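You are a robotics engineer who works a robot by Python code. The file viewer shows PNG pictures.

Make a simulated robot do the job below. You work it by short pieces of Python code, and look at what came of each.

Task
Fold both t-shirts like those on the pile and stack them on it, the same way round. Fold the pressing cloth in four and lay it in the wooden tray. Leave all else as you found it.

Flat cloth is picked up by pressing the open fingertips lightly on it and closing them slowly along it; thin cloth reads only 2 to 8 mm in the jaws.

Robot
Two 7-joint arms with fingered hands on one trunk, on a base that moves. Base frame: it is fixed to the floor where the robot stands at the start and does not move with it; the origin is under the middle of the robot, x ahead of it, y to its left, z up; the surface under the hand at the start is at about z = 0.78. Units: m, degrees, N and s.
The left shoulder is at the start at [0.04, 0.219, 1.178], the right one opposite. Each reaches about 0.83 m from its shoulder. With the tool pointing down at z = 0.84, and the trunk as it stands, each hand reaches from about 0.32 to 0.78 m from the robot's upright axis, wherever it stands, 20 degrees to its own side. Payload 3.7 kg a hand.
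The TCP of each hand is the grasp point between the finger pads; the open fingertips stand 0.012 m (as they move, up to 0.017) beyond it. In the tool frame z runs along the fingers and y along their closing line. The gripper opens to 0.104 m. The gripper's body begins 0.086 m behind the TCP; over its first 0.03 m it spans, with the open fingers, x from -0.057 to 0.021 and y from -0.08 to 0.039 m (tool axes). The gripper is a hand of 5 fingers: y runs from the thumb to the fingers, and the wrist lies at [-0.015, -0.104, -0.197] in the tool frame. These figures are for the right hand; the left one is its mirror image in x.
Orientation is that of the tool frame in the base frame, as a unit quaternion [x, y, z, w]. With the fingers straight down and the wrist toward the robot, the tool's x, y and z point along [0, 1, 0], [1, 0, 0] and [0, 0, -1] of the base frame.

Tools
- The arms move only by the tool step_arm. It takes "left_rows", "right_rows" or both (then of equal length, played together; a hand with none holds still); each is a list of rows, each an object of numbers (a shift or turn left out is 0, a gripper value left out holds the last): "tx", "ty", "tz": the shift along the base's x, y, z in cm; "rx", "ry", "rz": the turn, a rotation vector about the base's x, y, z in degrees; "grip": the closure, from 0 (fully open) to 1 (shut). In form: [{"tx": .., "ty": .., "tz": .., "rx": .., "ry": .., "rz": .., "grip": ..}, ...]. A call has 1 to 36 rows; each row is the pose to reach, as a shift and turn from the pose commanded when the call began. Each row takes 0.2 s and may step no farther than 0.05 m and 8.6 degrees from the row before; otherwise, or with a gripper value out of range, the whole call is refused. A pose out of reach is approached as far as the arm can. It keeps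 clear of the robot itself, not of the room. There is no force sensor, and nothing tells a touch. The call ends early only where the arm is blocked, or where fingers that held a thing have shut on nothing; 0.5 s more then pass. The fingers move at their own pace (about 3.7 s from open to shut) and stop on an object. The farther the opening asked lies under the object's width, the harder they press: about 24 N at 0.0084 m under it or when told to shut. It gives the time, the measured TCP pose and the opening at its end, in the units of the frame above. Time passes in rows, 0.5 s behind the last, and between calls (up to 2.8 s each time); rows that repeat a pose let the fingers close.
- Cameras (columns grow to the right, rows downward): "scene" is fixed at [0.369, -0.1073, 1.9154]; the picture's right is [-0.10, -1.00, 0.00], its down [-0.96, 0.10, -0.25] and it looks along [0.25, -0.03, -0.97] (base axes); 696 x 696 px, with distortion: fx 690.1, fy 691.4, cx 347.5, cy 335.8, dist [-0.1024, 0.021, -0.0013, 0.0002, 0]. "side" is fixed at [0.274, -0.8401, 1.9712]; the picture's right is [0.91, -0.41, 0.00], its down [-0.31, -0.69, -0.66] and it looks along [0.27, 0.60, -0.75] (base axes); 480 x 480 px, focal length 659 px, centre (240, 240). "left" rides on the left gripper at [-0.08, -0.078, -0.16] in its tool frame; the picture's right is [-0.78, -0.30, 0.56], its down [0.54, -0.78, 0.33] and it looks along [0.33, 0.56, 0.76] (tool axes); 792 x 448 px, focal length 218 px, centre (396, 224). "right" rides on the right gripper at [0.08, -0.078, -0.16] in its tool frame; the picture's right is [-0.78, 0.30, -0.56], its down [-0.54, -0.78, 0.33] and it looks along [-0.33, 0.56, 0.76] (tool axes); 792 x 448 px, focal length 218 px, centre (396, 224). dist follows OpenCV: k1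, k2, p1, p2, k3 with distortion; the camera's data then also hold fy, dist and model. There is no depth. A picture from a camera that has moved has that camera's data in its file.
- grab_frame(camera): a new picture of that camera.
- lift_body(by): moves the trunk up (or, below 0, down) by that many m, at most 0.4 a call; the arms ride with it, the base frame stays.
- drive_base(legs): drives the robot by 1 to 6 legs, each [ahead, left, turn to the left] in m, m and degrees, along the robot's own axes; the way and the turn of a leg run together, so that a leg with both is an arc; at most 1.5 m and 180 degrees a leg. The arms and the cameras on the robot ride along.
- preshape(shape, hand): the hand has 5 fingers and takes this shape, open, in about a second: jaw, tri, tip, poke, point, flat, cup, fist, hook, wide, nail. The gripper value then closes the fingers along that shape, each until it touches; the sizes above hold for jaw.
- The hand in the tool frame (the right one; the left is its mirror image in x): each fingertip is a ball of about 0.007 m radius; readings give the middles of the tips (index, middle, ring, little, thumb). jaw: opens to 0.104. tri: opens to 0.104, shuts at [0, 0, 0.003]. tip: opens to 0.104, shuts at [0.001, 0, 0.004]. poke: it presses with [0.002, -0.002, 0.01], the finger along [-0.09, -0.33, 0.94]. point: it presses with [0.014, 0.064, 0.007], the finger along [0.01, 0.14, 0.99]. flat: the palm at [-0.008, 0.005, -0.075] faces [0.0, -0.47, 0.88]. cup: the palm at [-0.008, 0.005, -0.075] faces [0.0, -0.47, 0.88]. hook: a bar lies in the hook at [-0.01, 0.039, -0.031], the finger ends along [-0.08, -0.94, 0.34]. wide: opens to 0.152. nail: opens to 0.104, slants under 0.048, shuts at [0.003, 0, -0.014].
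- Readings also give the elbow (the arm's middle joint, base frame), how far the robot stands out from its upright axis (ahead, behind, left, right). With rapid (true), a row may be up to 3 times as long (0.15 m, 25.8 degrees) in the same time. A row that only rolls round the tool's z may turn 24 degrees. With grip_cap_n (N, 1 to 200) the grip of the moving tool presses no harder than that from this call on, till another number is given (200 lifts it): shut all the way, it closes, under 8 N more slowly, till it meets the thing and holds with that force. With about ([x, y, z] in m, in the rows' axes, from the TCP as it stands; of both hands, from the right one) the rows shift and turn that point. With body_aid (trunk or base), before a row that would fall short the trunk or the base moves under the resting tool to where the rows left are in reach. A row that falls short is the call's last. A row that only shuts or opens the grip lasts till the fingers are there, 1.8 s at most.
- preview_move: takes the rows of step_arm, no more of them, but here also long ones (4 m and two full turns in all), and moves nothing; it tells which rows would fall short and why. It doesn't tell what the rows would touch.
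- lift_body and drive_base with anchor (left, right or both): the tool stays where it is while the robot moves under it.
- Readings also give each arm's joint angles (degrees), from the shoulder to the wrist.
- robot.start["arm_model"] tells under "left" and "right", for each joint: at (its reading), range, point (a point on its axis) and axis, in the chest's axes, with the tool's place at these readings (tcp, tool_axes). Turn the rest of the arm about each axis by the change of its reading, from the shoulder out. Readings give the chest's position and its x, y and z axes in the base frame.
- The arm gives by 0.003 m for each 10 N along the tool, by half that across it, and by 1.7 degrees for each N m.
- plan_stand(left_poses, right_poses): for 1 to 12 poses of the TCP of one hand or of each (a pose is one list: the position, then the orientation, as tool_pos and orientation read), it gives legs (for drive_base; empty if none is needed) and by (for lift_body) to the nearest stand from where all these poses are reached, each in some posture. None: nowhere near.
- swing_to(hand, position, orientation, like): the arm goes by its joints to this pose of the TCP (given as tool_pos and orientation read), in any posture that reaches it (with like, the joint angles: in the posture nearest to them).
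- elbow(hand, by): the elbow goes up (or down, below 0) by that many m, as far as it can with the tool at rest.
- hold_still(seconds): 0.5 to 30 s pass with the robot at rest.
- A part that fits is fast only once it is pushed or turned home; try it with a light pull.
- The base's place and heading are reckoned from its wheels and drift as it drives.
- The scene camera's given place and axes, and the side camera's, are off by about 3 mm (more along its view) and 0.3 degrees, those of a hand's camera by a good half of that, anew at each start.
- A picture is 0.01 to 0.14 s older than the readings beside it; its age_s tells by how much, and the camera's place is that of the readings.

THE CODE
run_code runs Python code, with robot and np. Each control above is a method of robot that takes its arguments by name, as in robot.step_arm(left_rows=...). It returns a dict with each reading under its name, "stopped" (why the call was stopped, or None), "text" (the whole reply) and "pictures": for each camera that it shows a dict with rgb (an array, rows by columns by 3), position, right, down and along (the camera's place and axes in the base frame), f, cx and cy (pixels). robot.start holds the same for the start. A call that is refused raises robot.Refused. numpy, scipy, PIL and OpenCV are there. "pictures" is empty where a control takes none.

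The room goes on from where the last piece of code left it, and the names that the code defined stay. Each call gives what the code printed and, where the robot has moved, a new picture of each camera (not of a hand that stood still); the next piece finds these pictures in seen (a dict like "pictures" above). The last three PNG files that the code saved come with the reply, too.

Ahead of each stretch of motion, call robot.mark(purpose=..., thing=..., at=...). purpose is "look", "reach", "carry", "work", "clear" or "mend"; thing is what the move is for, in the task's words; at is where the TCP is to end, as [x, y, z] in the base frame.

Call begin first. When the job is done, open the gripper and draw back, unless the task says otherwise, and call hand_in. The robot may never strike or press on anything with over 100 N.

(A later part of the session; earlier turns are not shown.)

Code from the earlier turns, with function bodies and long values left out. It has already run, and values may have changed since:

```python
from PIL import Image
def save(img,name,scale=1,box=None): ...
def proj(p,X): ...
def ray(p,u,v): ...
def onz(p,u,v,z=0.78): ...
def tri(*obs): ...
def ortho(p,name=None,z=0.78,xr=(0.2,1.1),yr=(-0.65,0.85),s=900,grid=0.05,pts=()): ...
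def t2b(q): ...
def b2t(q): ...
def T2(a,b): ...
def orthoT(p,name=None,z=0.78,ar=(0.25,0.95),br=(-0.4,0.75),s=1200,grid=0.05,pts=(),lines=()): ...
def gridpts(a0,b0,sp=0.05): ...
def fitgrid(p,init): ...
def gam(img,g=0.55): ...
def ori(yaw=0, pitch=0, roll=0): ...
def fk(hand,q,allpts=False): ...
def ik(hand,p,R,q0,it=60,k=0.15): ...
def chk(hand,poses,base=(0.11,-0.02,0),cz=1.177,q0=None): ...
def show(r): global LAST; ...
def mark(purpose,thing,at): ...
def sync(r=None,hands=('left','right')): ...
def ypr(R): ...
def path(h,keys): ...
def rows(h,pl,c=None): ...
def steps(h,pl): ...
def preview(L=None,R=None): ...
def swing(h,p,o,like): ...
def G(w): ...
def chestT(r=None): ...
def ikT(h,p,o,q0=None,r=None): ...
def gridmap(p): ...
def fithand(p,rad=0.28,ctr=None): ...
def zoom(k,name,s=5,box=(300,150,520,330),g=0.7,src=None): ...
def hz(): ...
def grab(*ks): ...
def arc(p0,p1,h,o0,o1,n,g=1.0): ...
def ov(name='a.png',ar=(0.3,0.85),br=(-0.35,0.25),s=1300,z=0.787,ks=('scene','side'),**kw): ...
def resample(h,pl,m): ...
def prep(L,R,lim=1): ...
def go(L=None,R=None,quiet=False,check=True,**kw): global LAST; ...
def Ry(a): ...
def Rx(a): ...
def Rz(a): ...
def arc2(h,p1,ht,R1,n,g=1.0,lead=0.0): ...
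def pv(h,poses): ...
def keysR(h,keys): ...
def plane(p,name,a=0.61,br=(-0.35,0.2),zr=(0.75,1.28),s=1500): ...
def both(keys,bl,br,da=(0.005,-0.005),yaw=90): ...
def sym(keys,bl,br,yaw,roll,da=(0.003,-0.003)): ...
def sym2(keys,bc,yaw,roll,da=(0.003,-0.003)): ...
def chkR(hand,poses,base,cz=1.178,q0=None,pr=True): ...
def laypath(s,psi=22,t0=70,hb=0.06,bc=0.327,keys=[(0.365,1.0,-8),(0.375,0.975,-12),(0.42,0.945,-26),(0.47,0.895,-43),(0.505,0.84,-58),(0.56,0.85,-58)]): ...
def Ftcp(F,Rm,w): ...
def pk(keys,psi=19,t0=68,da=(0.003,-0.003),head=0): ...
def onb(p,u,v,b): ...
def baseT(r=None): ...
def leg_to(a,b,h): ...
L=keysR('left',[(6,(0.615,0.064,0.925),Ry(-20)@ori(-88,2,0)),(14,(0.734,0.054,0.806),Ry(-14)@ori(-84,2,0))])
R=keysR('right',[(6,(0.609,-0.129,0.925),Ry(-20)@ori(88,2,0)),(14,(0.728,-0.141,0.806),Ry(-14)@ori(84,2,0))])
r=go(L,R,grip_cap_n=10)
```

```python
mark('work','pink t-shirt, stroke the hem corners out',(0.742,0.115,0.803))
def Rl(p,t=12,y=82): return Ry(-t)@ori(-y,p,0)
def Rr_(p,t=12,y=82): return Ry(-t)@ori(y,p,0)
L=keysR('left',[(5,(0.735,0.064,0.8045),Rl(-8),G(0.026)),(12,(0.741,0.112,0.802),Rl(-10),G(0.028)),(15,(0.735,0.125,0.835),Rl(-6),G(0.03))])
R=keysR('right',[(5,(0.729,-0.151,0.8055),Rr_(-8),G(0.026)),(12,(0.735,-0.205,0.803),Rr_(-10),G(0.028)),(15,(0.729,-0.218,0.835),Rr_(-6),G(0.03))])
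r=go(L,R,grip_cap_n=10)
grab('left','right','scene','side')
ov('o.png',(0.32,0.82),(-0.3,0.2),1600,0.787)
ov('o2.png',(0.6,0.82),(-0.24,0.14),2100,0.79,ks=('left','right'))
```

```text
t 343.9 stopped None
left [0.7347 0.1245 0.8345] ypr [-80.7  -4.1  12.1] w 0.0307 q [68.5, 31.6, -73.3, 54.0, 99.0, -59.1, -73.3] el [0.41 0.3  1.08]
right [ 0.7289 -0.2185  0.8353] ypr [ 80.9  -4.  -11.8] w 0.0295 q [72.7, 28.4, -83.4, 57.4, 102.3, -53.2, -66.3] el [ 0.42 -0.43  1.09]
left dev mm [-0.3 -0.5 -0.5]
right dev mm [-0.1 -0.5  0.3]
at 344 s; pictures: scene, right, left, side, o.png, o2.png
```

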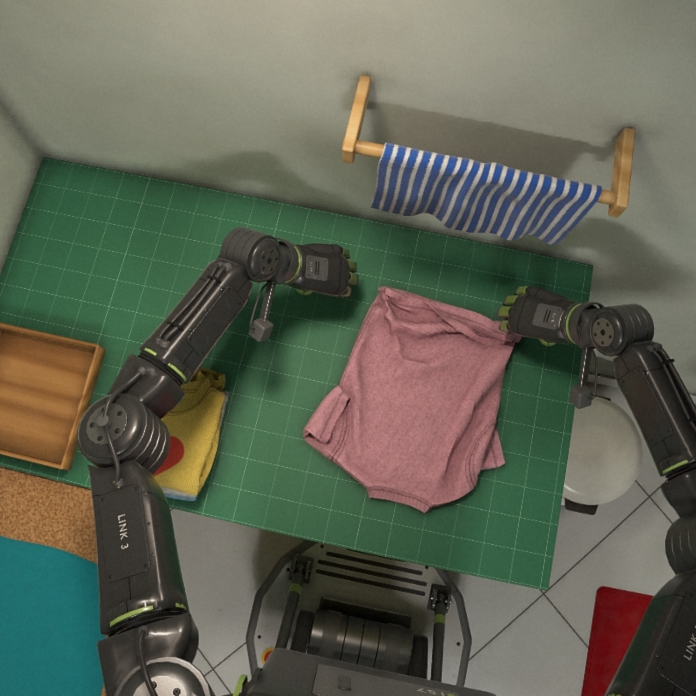

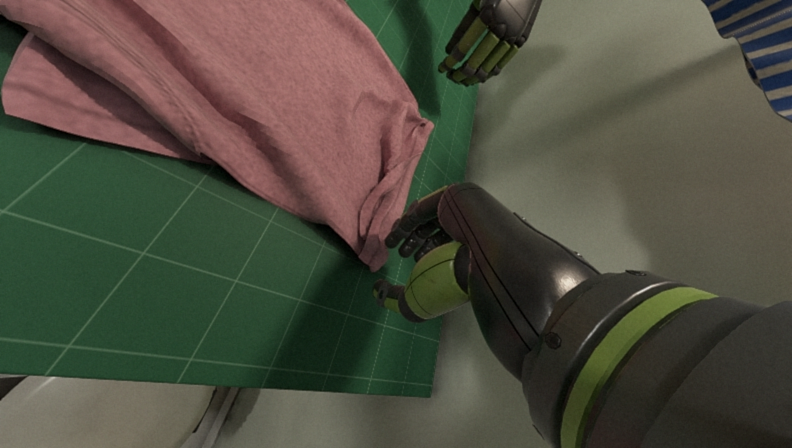

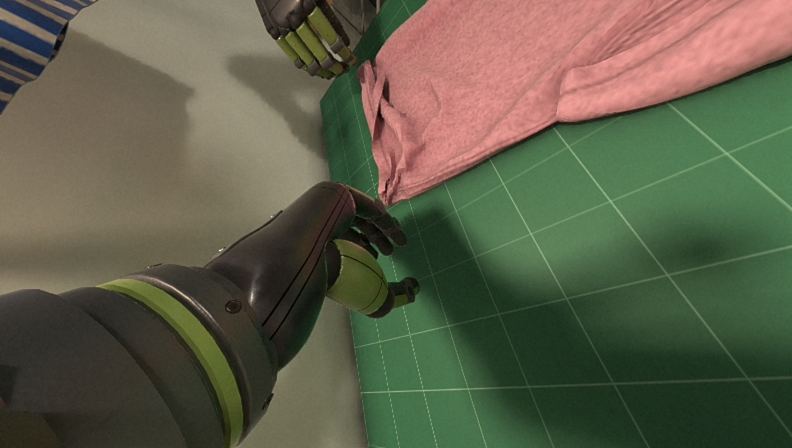

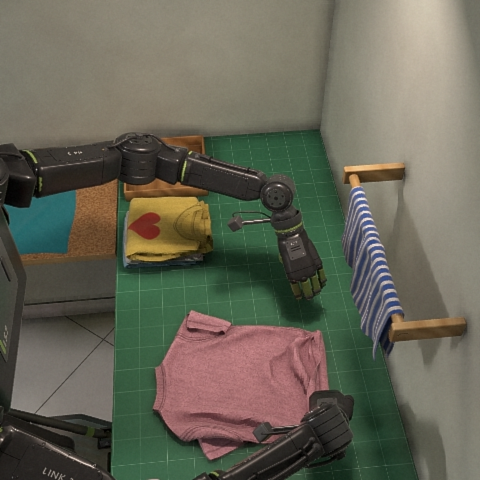

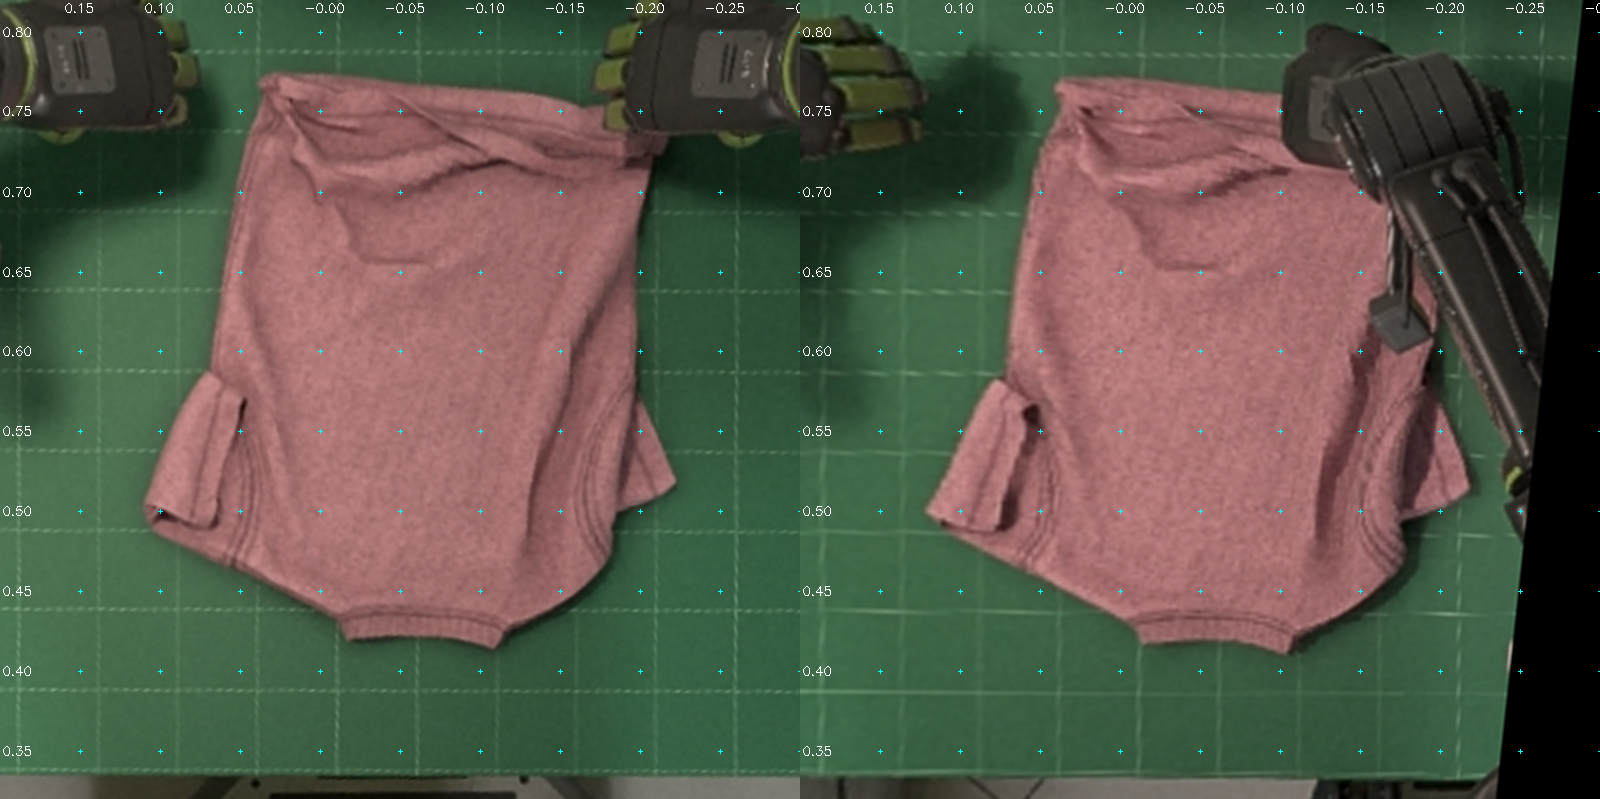

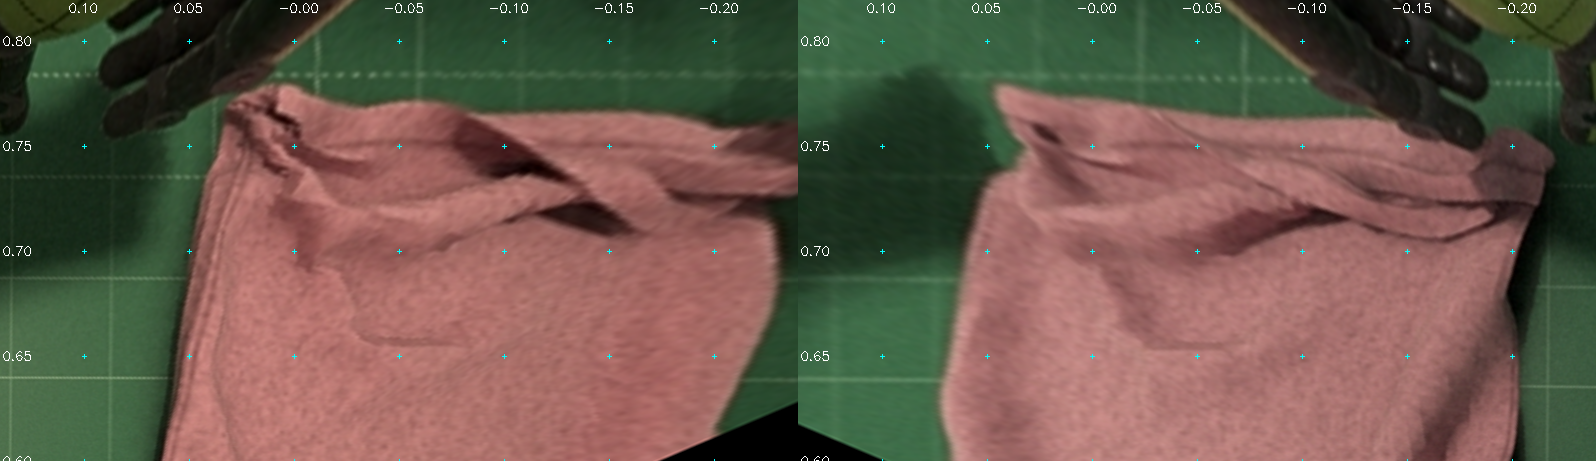

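```python
mark('reach','pink t-shirt, both sleeves',(0.52,0.07,0.803))
r=go(L=[(9,(0.52,0.075,0.845),(-98,-10,0),G(0.03))],R=[(9,(0.508,-0.218,0.84),(96,0,0),G(0.028))])
grab('left','right','scene','side')
ov('o.png',(0.43,0.63),(-0.02,0.18),3500,0.79,ks=('left',)); ov('o2.png',(0.43,0.63),(-0.28,-0.08),3500,0.787,ks=('right',))
Image.fromarray(np.hstack([np.array(Image.open('o.png')),np.array(Image.open('o2.png'))])).save('o2.png')
hz()
```

```text
t 346.8 stopped None
left [0.5201 0.0748 0.8447] ypr [-98.2  -9.7  -0.1] w 0.0307 q [66.5, 48.0, -81.1, 103.1, 92.9, -65.9, -48.6] el [0.36 0.37 1.09]
right [ 0.5081 -0.2188  0.8399] ypr [96.1 -0.1 -0.2] w 0.0286 q [67.9, 53.1, -87.2, 103.9, 104.0, -54.5, -56.8] el [ 0.34 -0.53  1.1 ]
left dev mm [ 0.1 -0.2 -0.3]
right dev mm [ 0.1 -0.8 -0.1]
at 347 s; pictures: scene, right, left, side, o.png, o2.png, h.png
```

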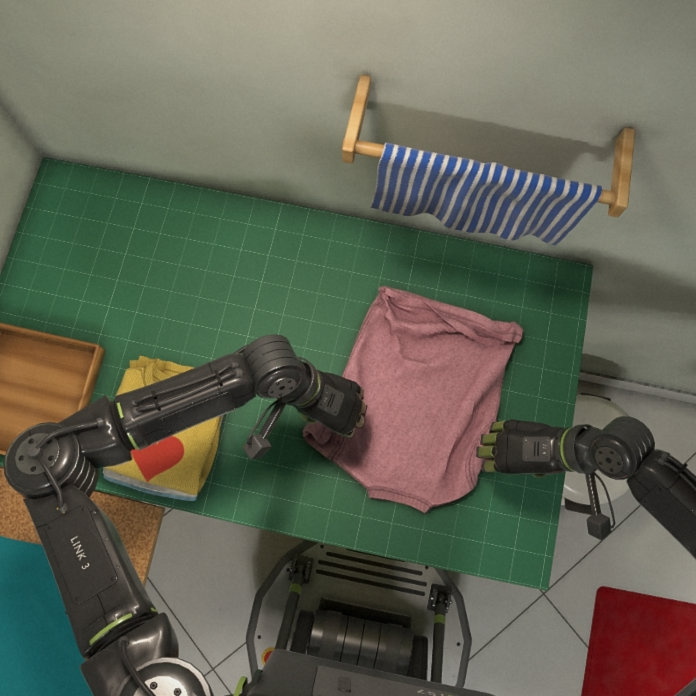

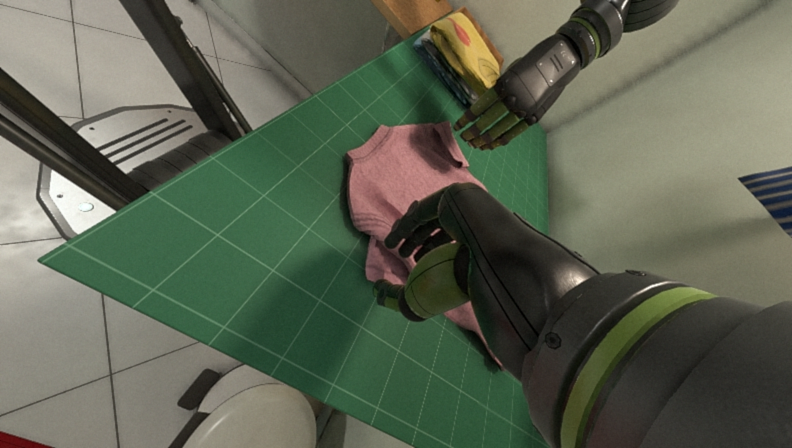

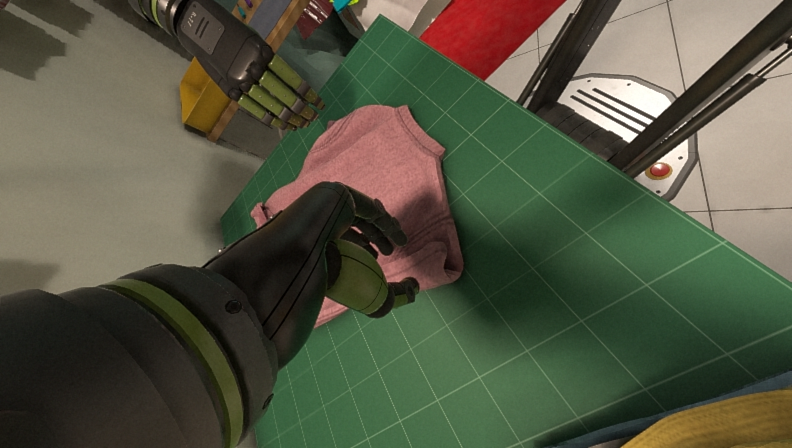

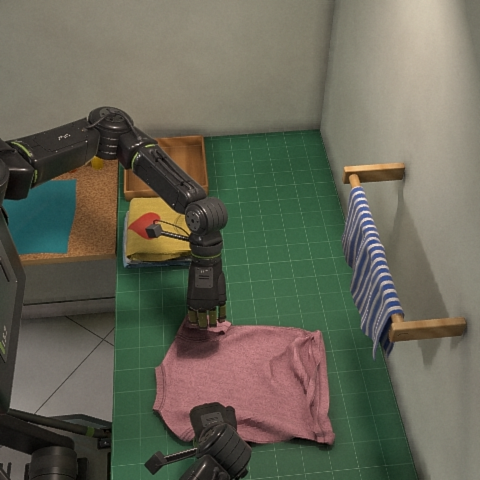

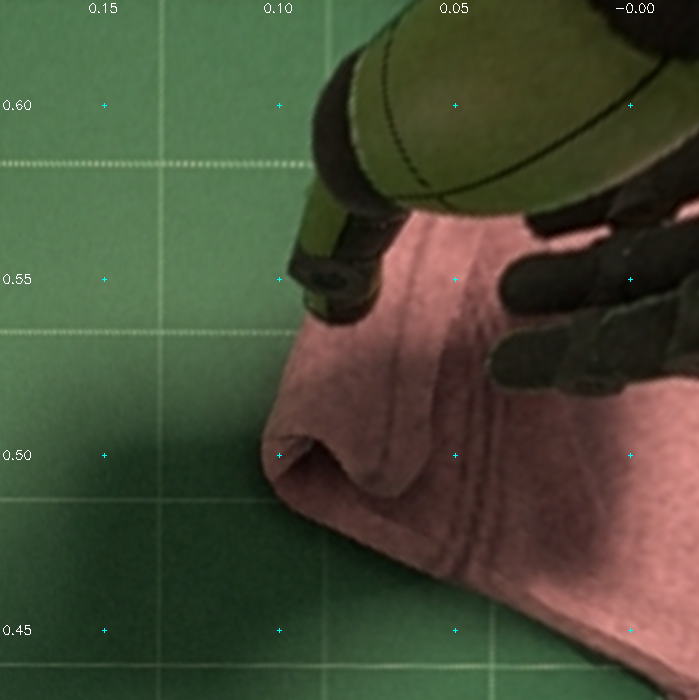

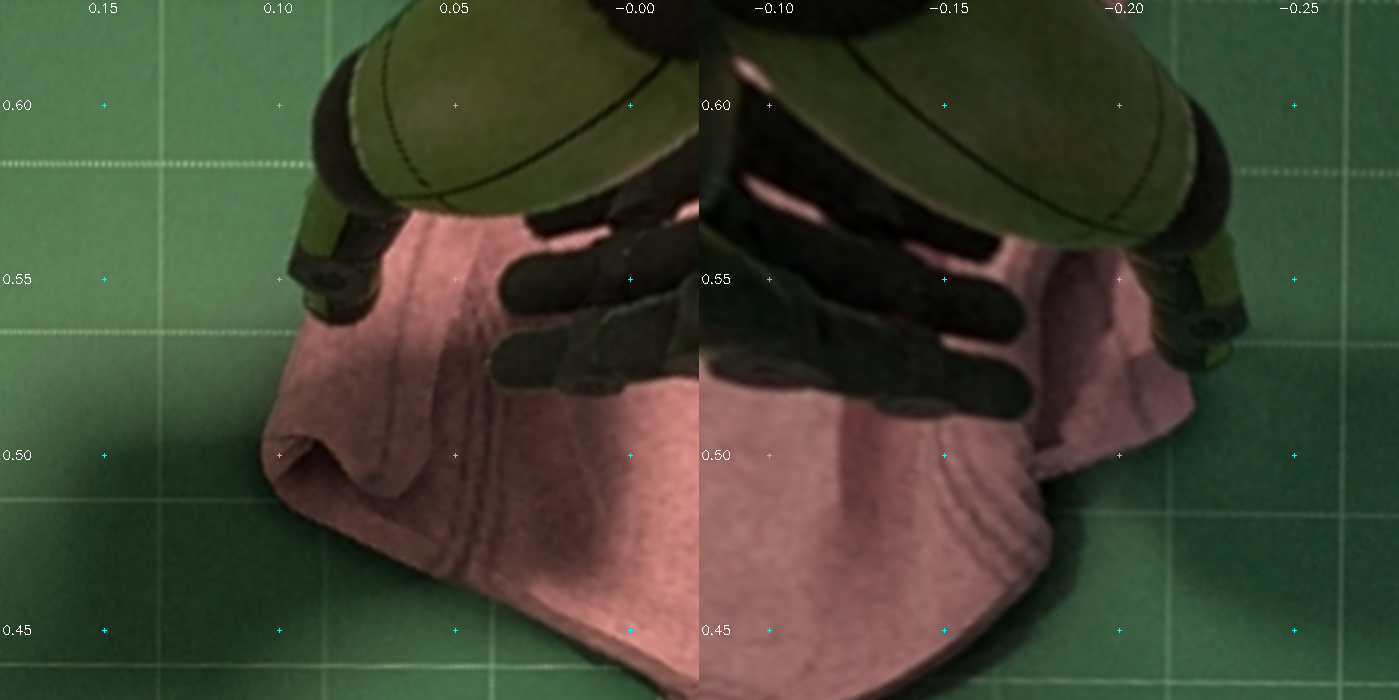

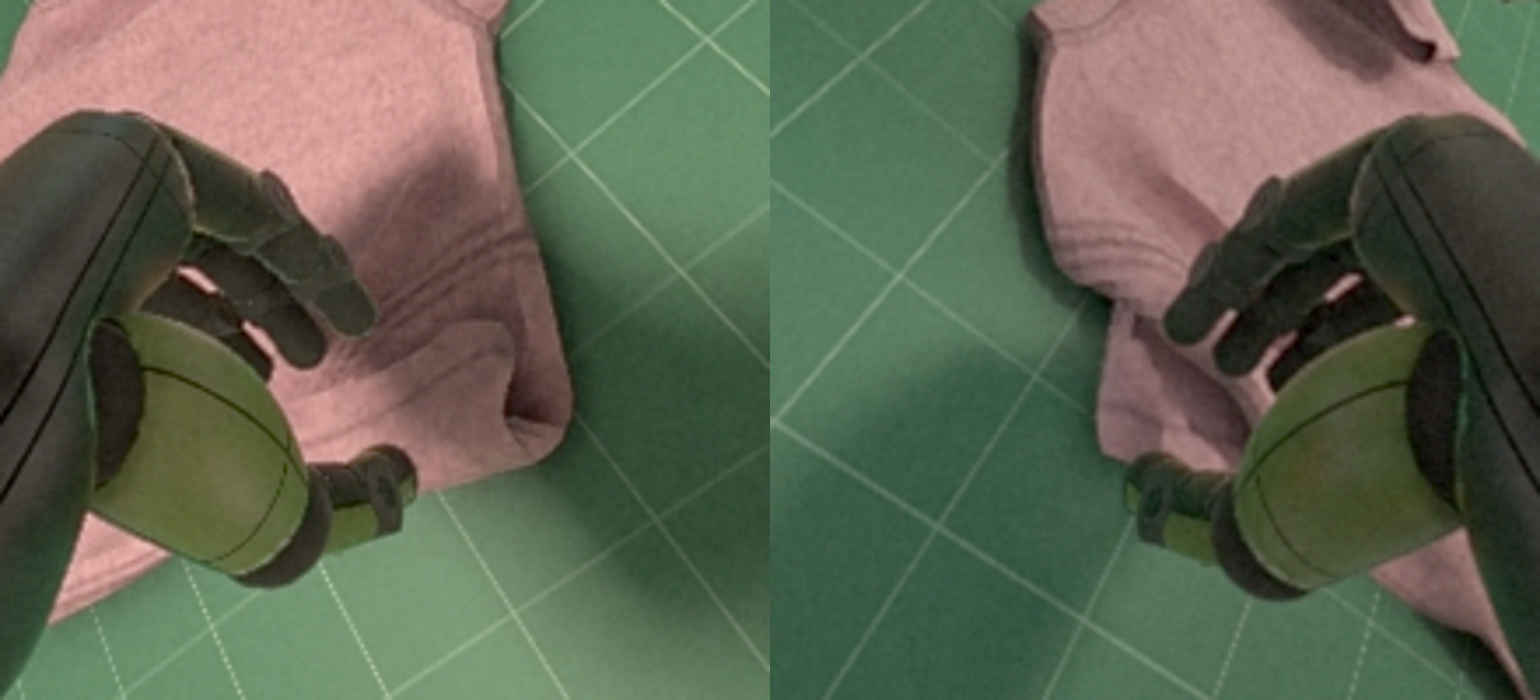

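```python
r=go(L=[(6,(0.518,0.060,0.8065),(-100,-22,0),None)],R=[(3,(0.517,-0.214,0.812),(103,2,0),G(0.031)),(6,(0.518,-0.208,0.7925),(104,2,0),G(0.031))],grip_cap_n=10)
mark('work','pink t-shirt, pinch right cuff and stroke left sleeve out',(0.53,0.135,0.806))
r=go(L=[(10,(0.530,0.128,0.806),(-92,-22,0),None)],R=[(8,(0.517,-0.205,0.7925),None,1.0),(10,None,None,1.0)],grip_cap_n=10)
grab('left','right','scene','side'); hz()
ov('o.png',(0.32,0.82),(-0.3,0.2),1600,0.787)
```

```text
t 348.5 stopped None
left [0.518  0.0597 0.8064] ypr [-99.9 -22.    0.1] w 0.0307 q [67.2, 39.2, -87.6, 101.3, 79.6, -69.8, -38.9] el [0.39 0.33 1.08]
right [ 0.5185 -0.2088  0.7949] ypr [104.    2.2  -0. ] w 0.0311 q [63.5, 46.5, -87.3, 92.4, 109.5, -56.6, -72.8] el [ 0.36 -0.51  1.07]
left dev mm [-0.  -0.3 -0.1]
right dev mm [ 0.5 -0.8  2.4]
t 351.0 stopped None
left [0.5297 0.1281 0.8062] ypr [-92.2 -22.1  -0.1] w 0.0307 q [67.1, 48.3, -86.9, 100.4, 82.3, -67.7, -41.5] el [0.36 0.37 1.09]
right [ 0.517  -0.2052  0.7942] ypr [1.04e+02 2.30e+00 1.00e-01] w 0.0092 q [63.3, 46.2, -87.4, 92.6, 109.2, -56.3, -72.3] el [ 0.36 -0.51  1.07]
left dev mm [-0.3  0.1  0.2]
right dev mm [-0.  -0.2  1.7]
at 351 s; pictures: scene, right, left, side, h.png, o.png
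```

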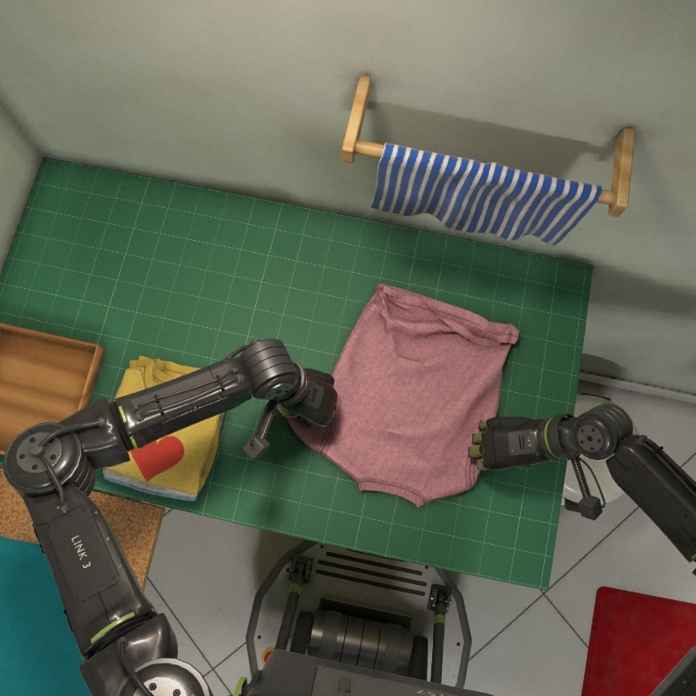

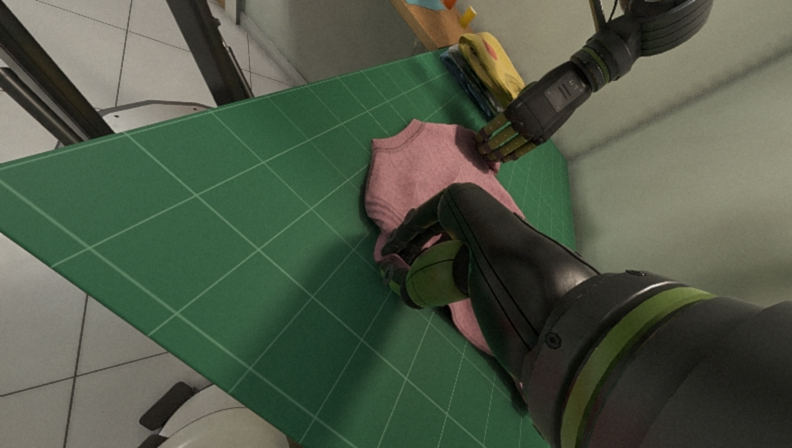

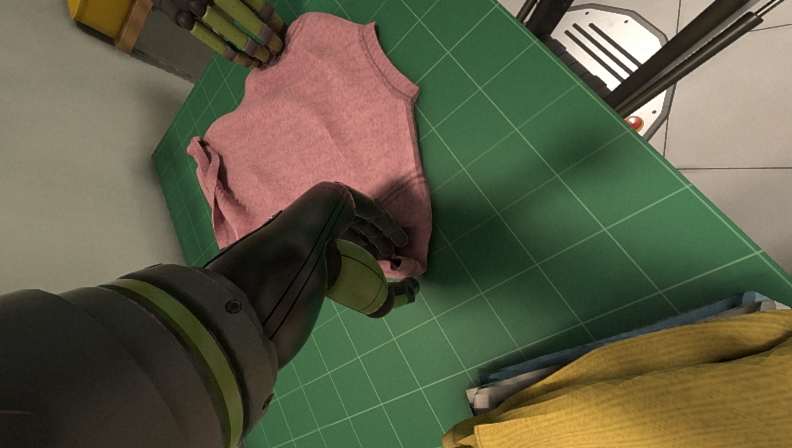

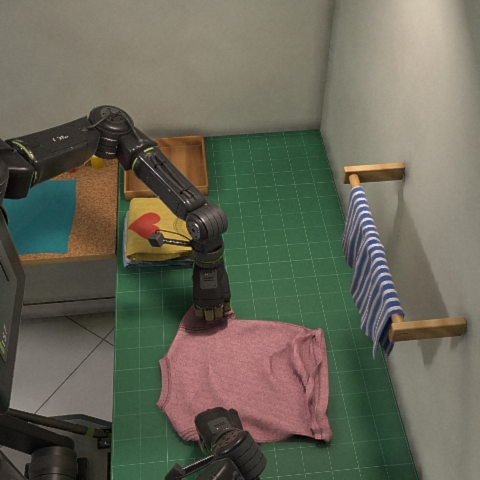

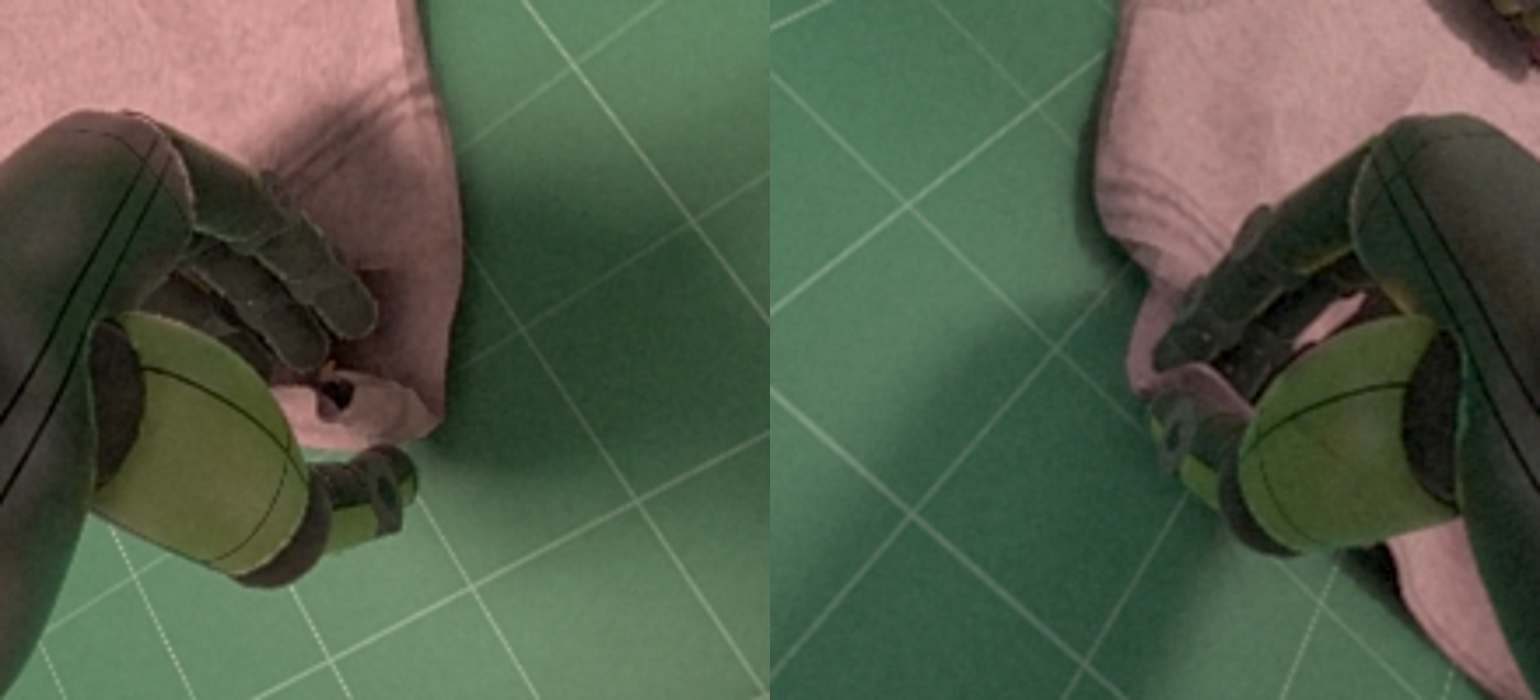

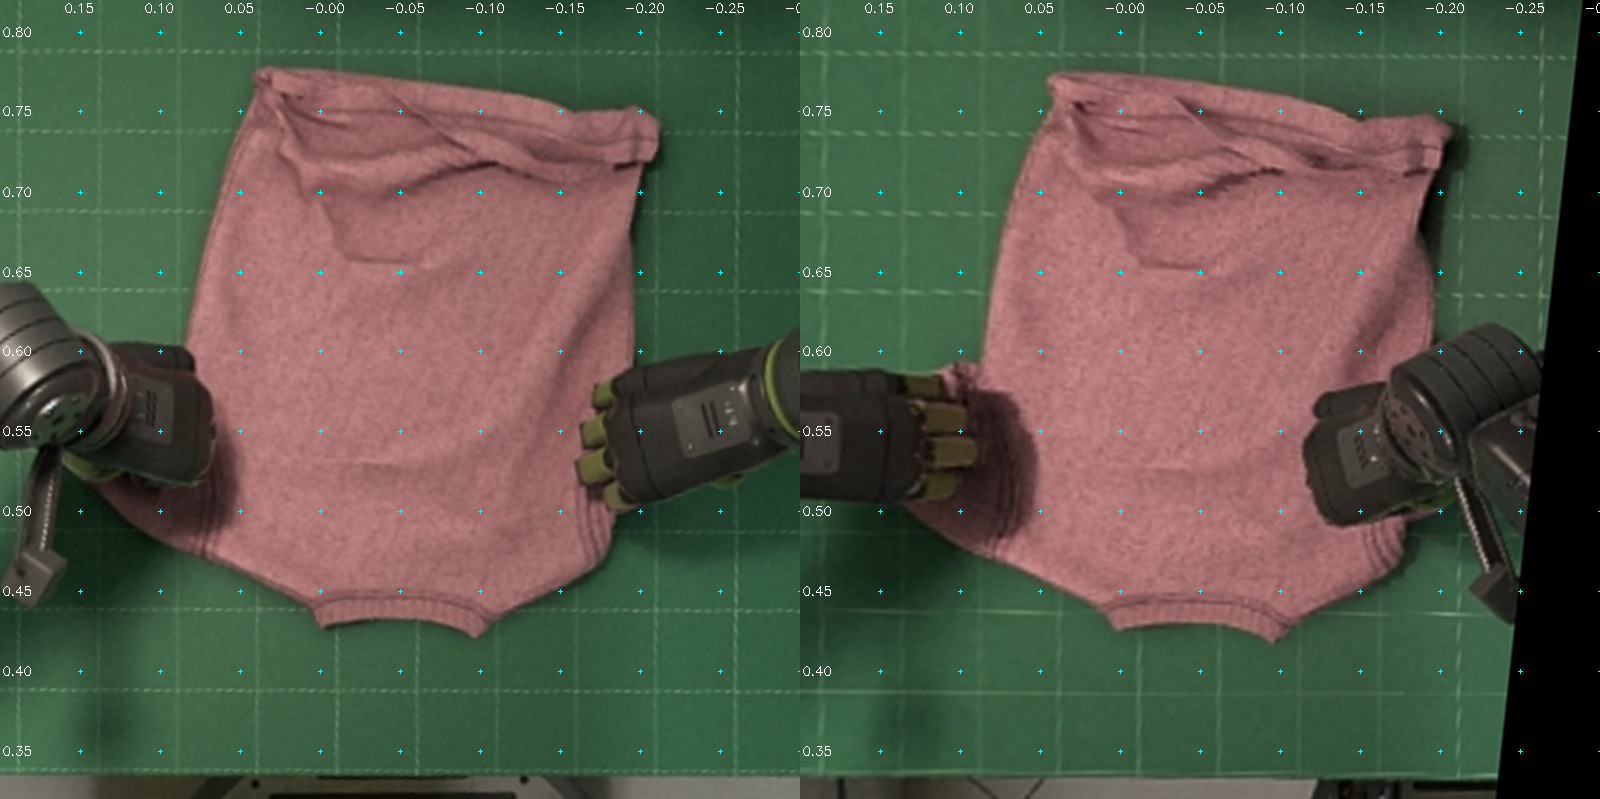

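```python
mark('work','pink t-shirt, spread it by the sleeves',(0.47,0.112,0.812))
r=go(L=[(7,(0.533,0.129,0.7985),(-94,-8,0),1.0),(9,None,None,1.0)],grip_cap_n=10)
grab('left'); zoom('left','zl.png',5,(320,170,520,330),0.7)
if r['left_width']>0.0015:
    r=go(L=[(4,(0.528,0.128,0.812),(-92,-4,0),None),(12,(0.470,0.112,0.812),(-90,0,0),None)],
         R=[(4,(0.514,-0.228,0.812),(100,2,0),None),(12,(0.464,-0.268,0.812),(92,0,0),None)],grip_cap_n=10)
grab('left','right','scene','side'); hz()
ov('o.png',(0.32,0.82),(-0.32,0.18),1600,0.787)
```

```text
t 353.4 stopped None
left [0.5329 0.129  0.7987] ypr [-94.1  -8.1   0.1] w 0.0095 q [61.1, 52.8, -81.3, 95.7, 96.4, -60.5, -59.7] el [0.33 0.39 1.08]
right [ 0.5172 -0.2051  0.7944] ypr [1.039e+02 2.300e+00 1.000e-01] w 0.0074 q [63.4, 46.2, -87.4, 92.6, 109.2, -56.3, -72.3] el [ 0.36 -0.51  1.07]
left dev mm [-0.1  0.   0.2]
t 356.1 stopped None
left [0.4705 0.112  0.8125] ypr [-89.9   0.   -0.1] w 0.005 q [54.7, 62.7, -79.0, 110.6, 98.0, -51.1, -54.8] el [0.29 0.42 1.09]
right [ 0.4645 -0.2686  0.8117] ypr [92.1  0.  -0.2] w 0.0071 q [63.0, 64.3, -89.6, 110.5, 103.2, -48.0, -60.3] el [ 0.29 -0.57  1.11]
left dev mm [ 0.5 -0.   0.5]
right dev mm [ 0.5 -0.6 -0.3]
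at 357 s; pictures: scene, right, left, side, zl.png, h.png, o.png
```

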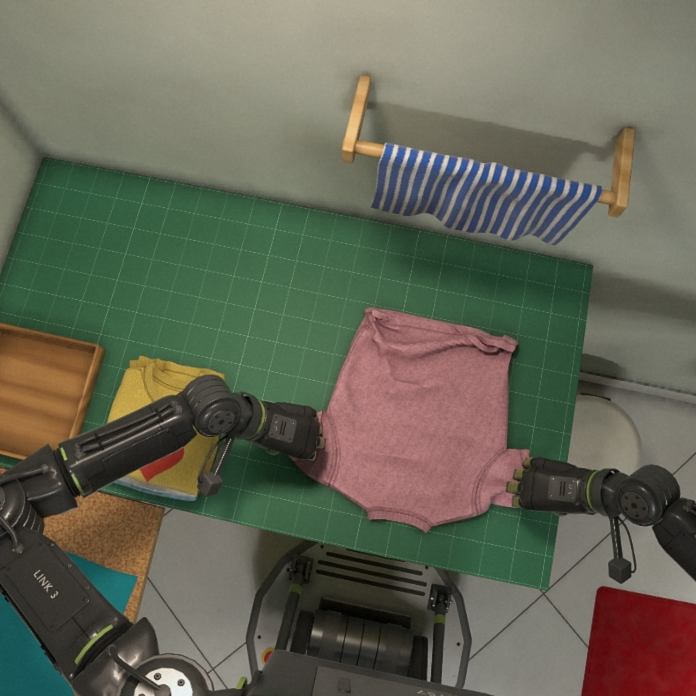

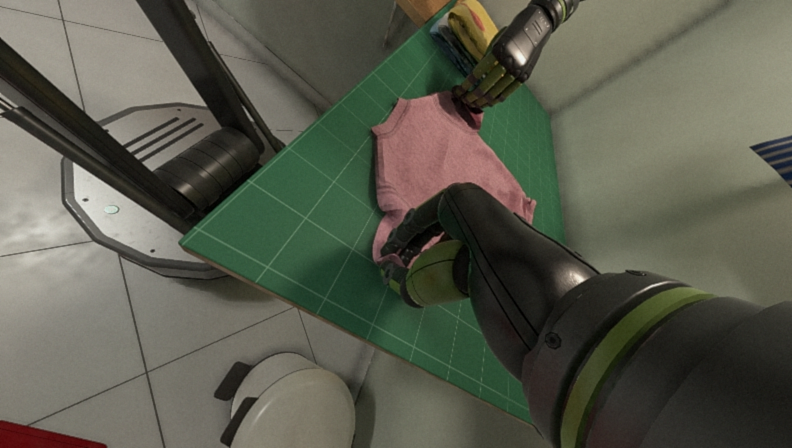

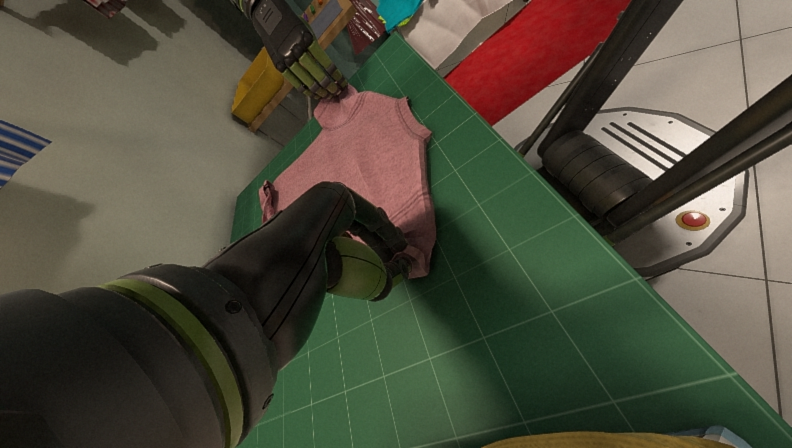

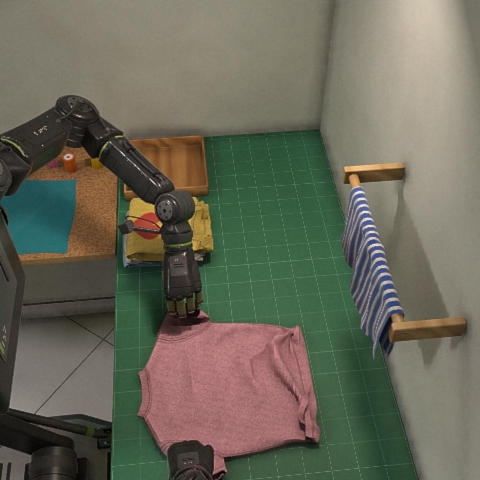

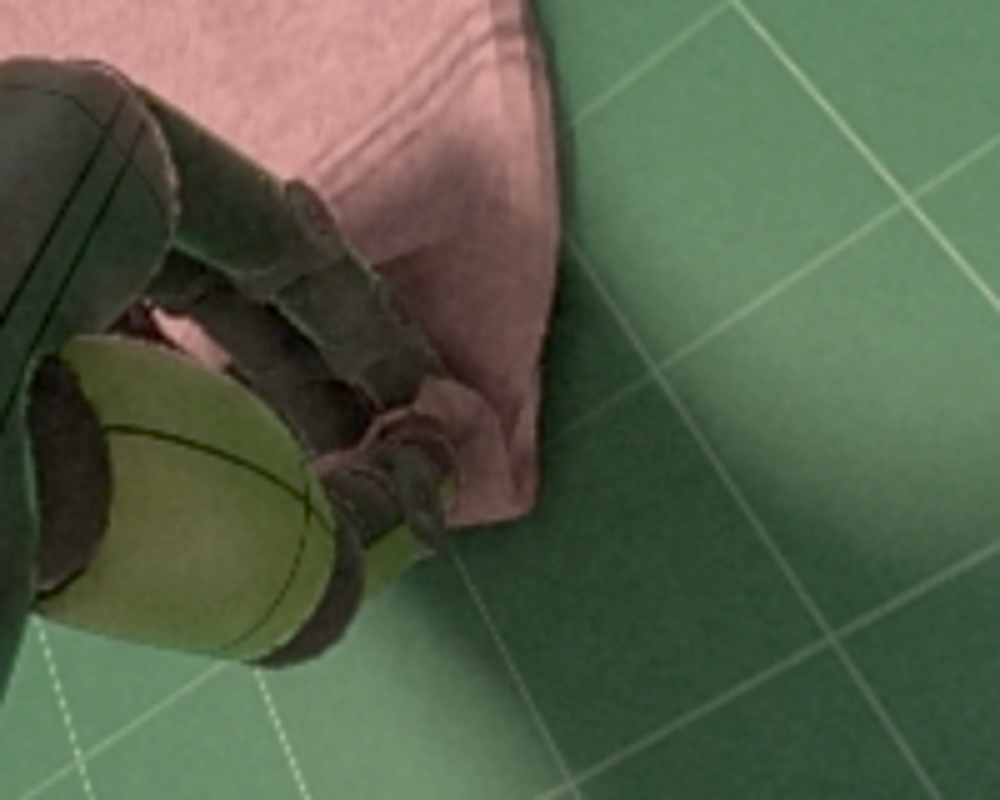

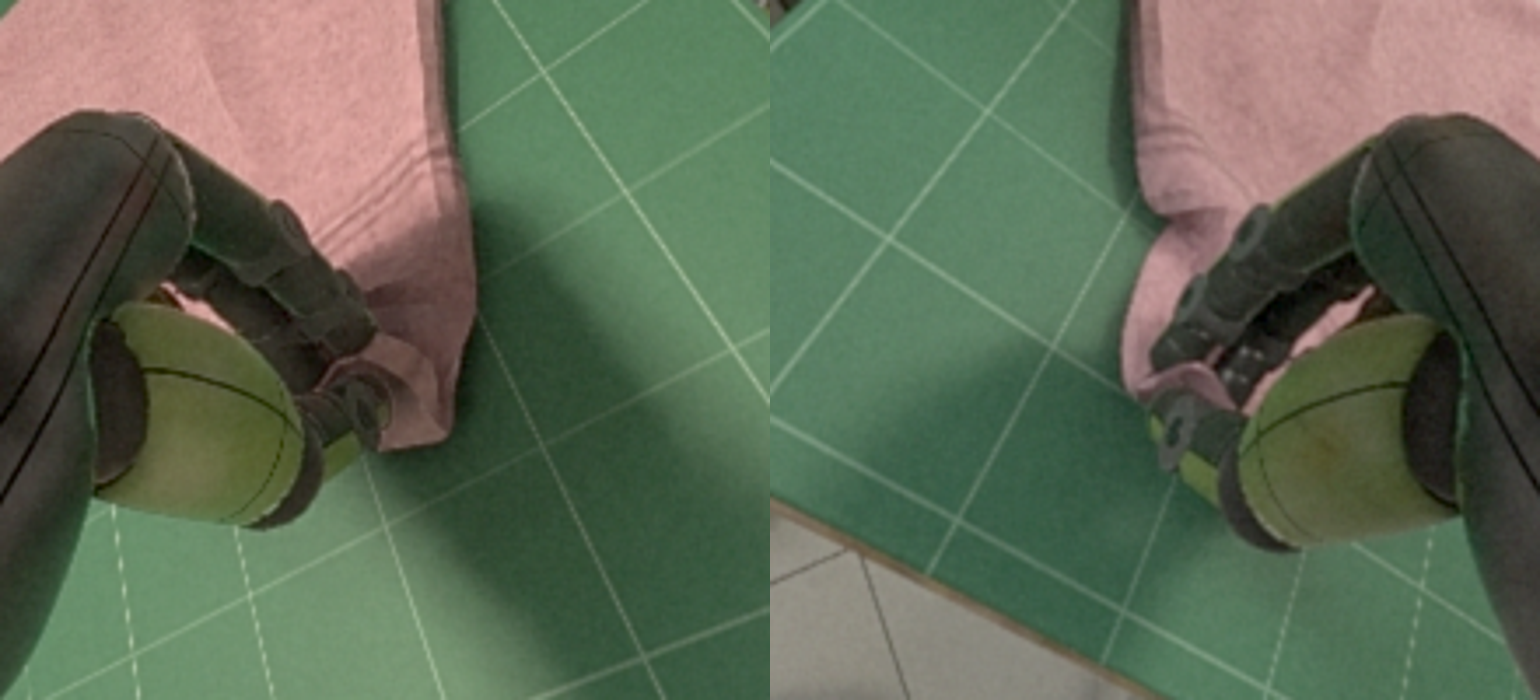

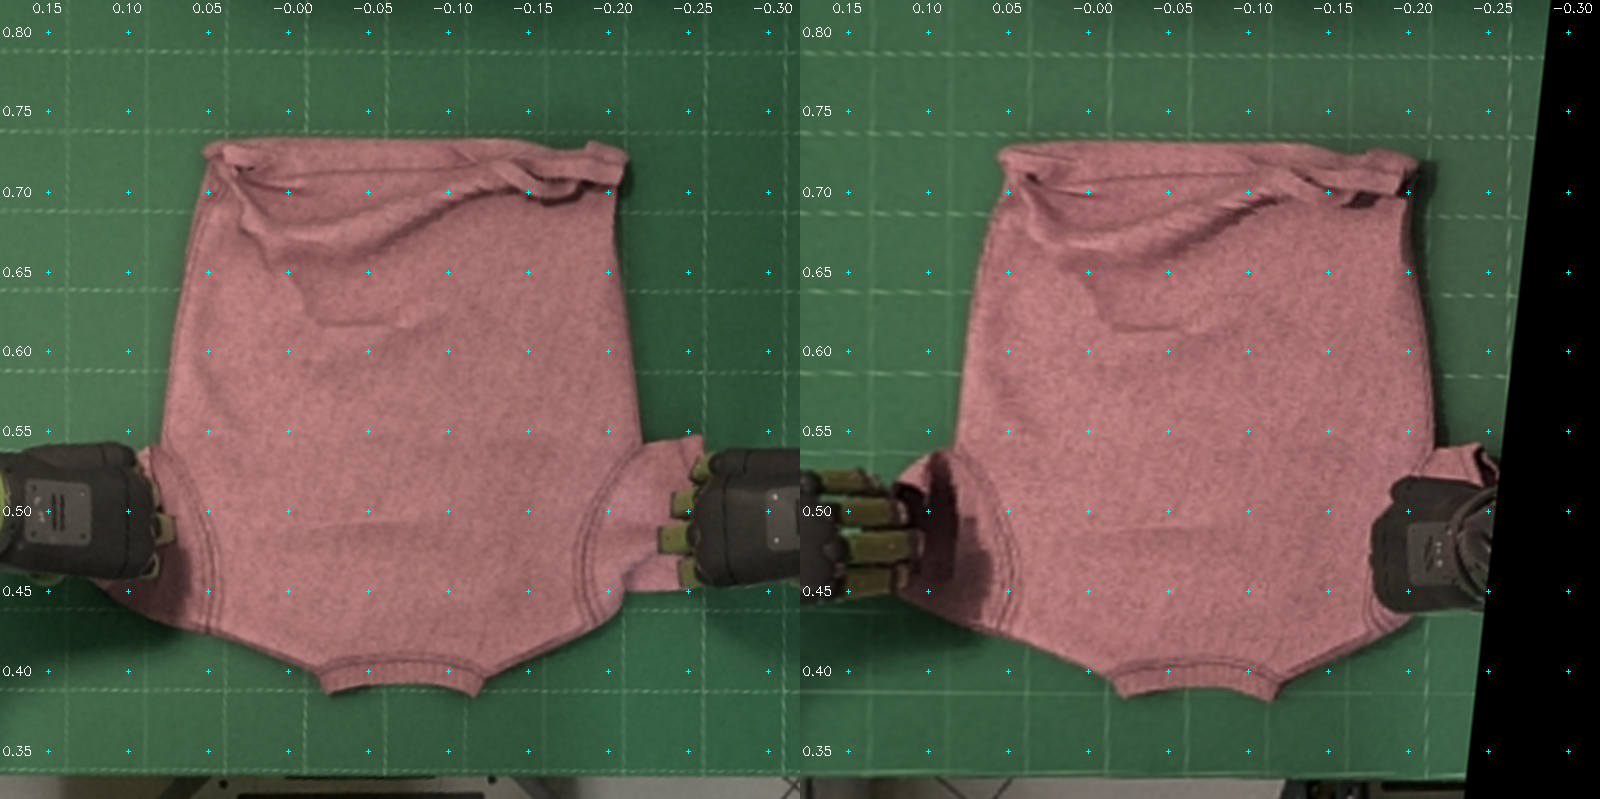

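```python
r=go(L=[(4,(0.448,0.113,0.803),None,None),(7,(0.448,0.116,0.802),None,G(0.022)),(10,(0.452,0.122,0.84),None,G(0.03))],
     R=[(4,(0.442,-0.269,0.803),None,None),(7,(0.442,-0.272,0.802),None,G(0.022)),(10,(0.446,-0.277,0.84),None,G(0.03))],quiet=True,grip_cap_n=10)
mark('reach','pink t-shirt, right hem corner',(0.65,-0.165,0.802))
r=go(L=[(10,(0.575,-0.035,0.835),(-50,0,-4),G(0.03))],R=[(10,(0.635,-0.165,0.84),(10,0,8),G(0.012))])
grab('left','right','scene','side')
ov('o.png',(0.32,0.82),(-0.32,0.18),1600,0.787)
ov('o2.png',(0.58,0.78),(-0.24,0.10),2300,0.79,ks=('left','right'))
```

```text
t 366.2 stopped None
left [ 0.575  -0.0352  0.8345] ypr [-50.3  -0.1  -4.1] w 0.03 q [60.7, 36.5, -79.1, 102.4, 58.9, -51.4, 17.8] el [0.38 0.32 1.05]
right [ 0.6347 -0.1659  0.8395] ypr [10.   0.1  8. ] w 0.0132 q [62.8, 38.2, -80.8, 101.1, 39.4, -59.2, 63.2] el [ 0.38 -0.47  1.06]
left dev mm [ 0.  -0.2 -0.5]
right dev mm [-0.3 -0.9 -0.5]
at 366 s; pictures: scene, right, left, side, o.png, o2.png
```

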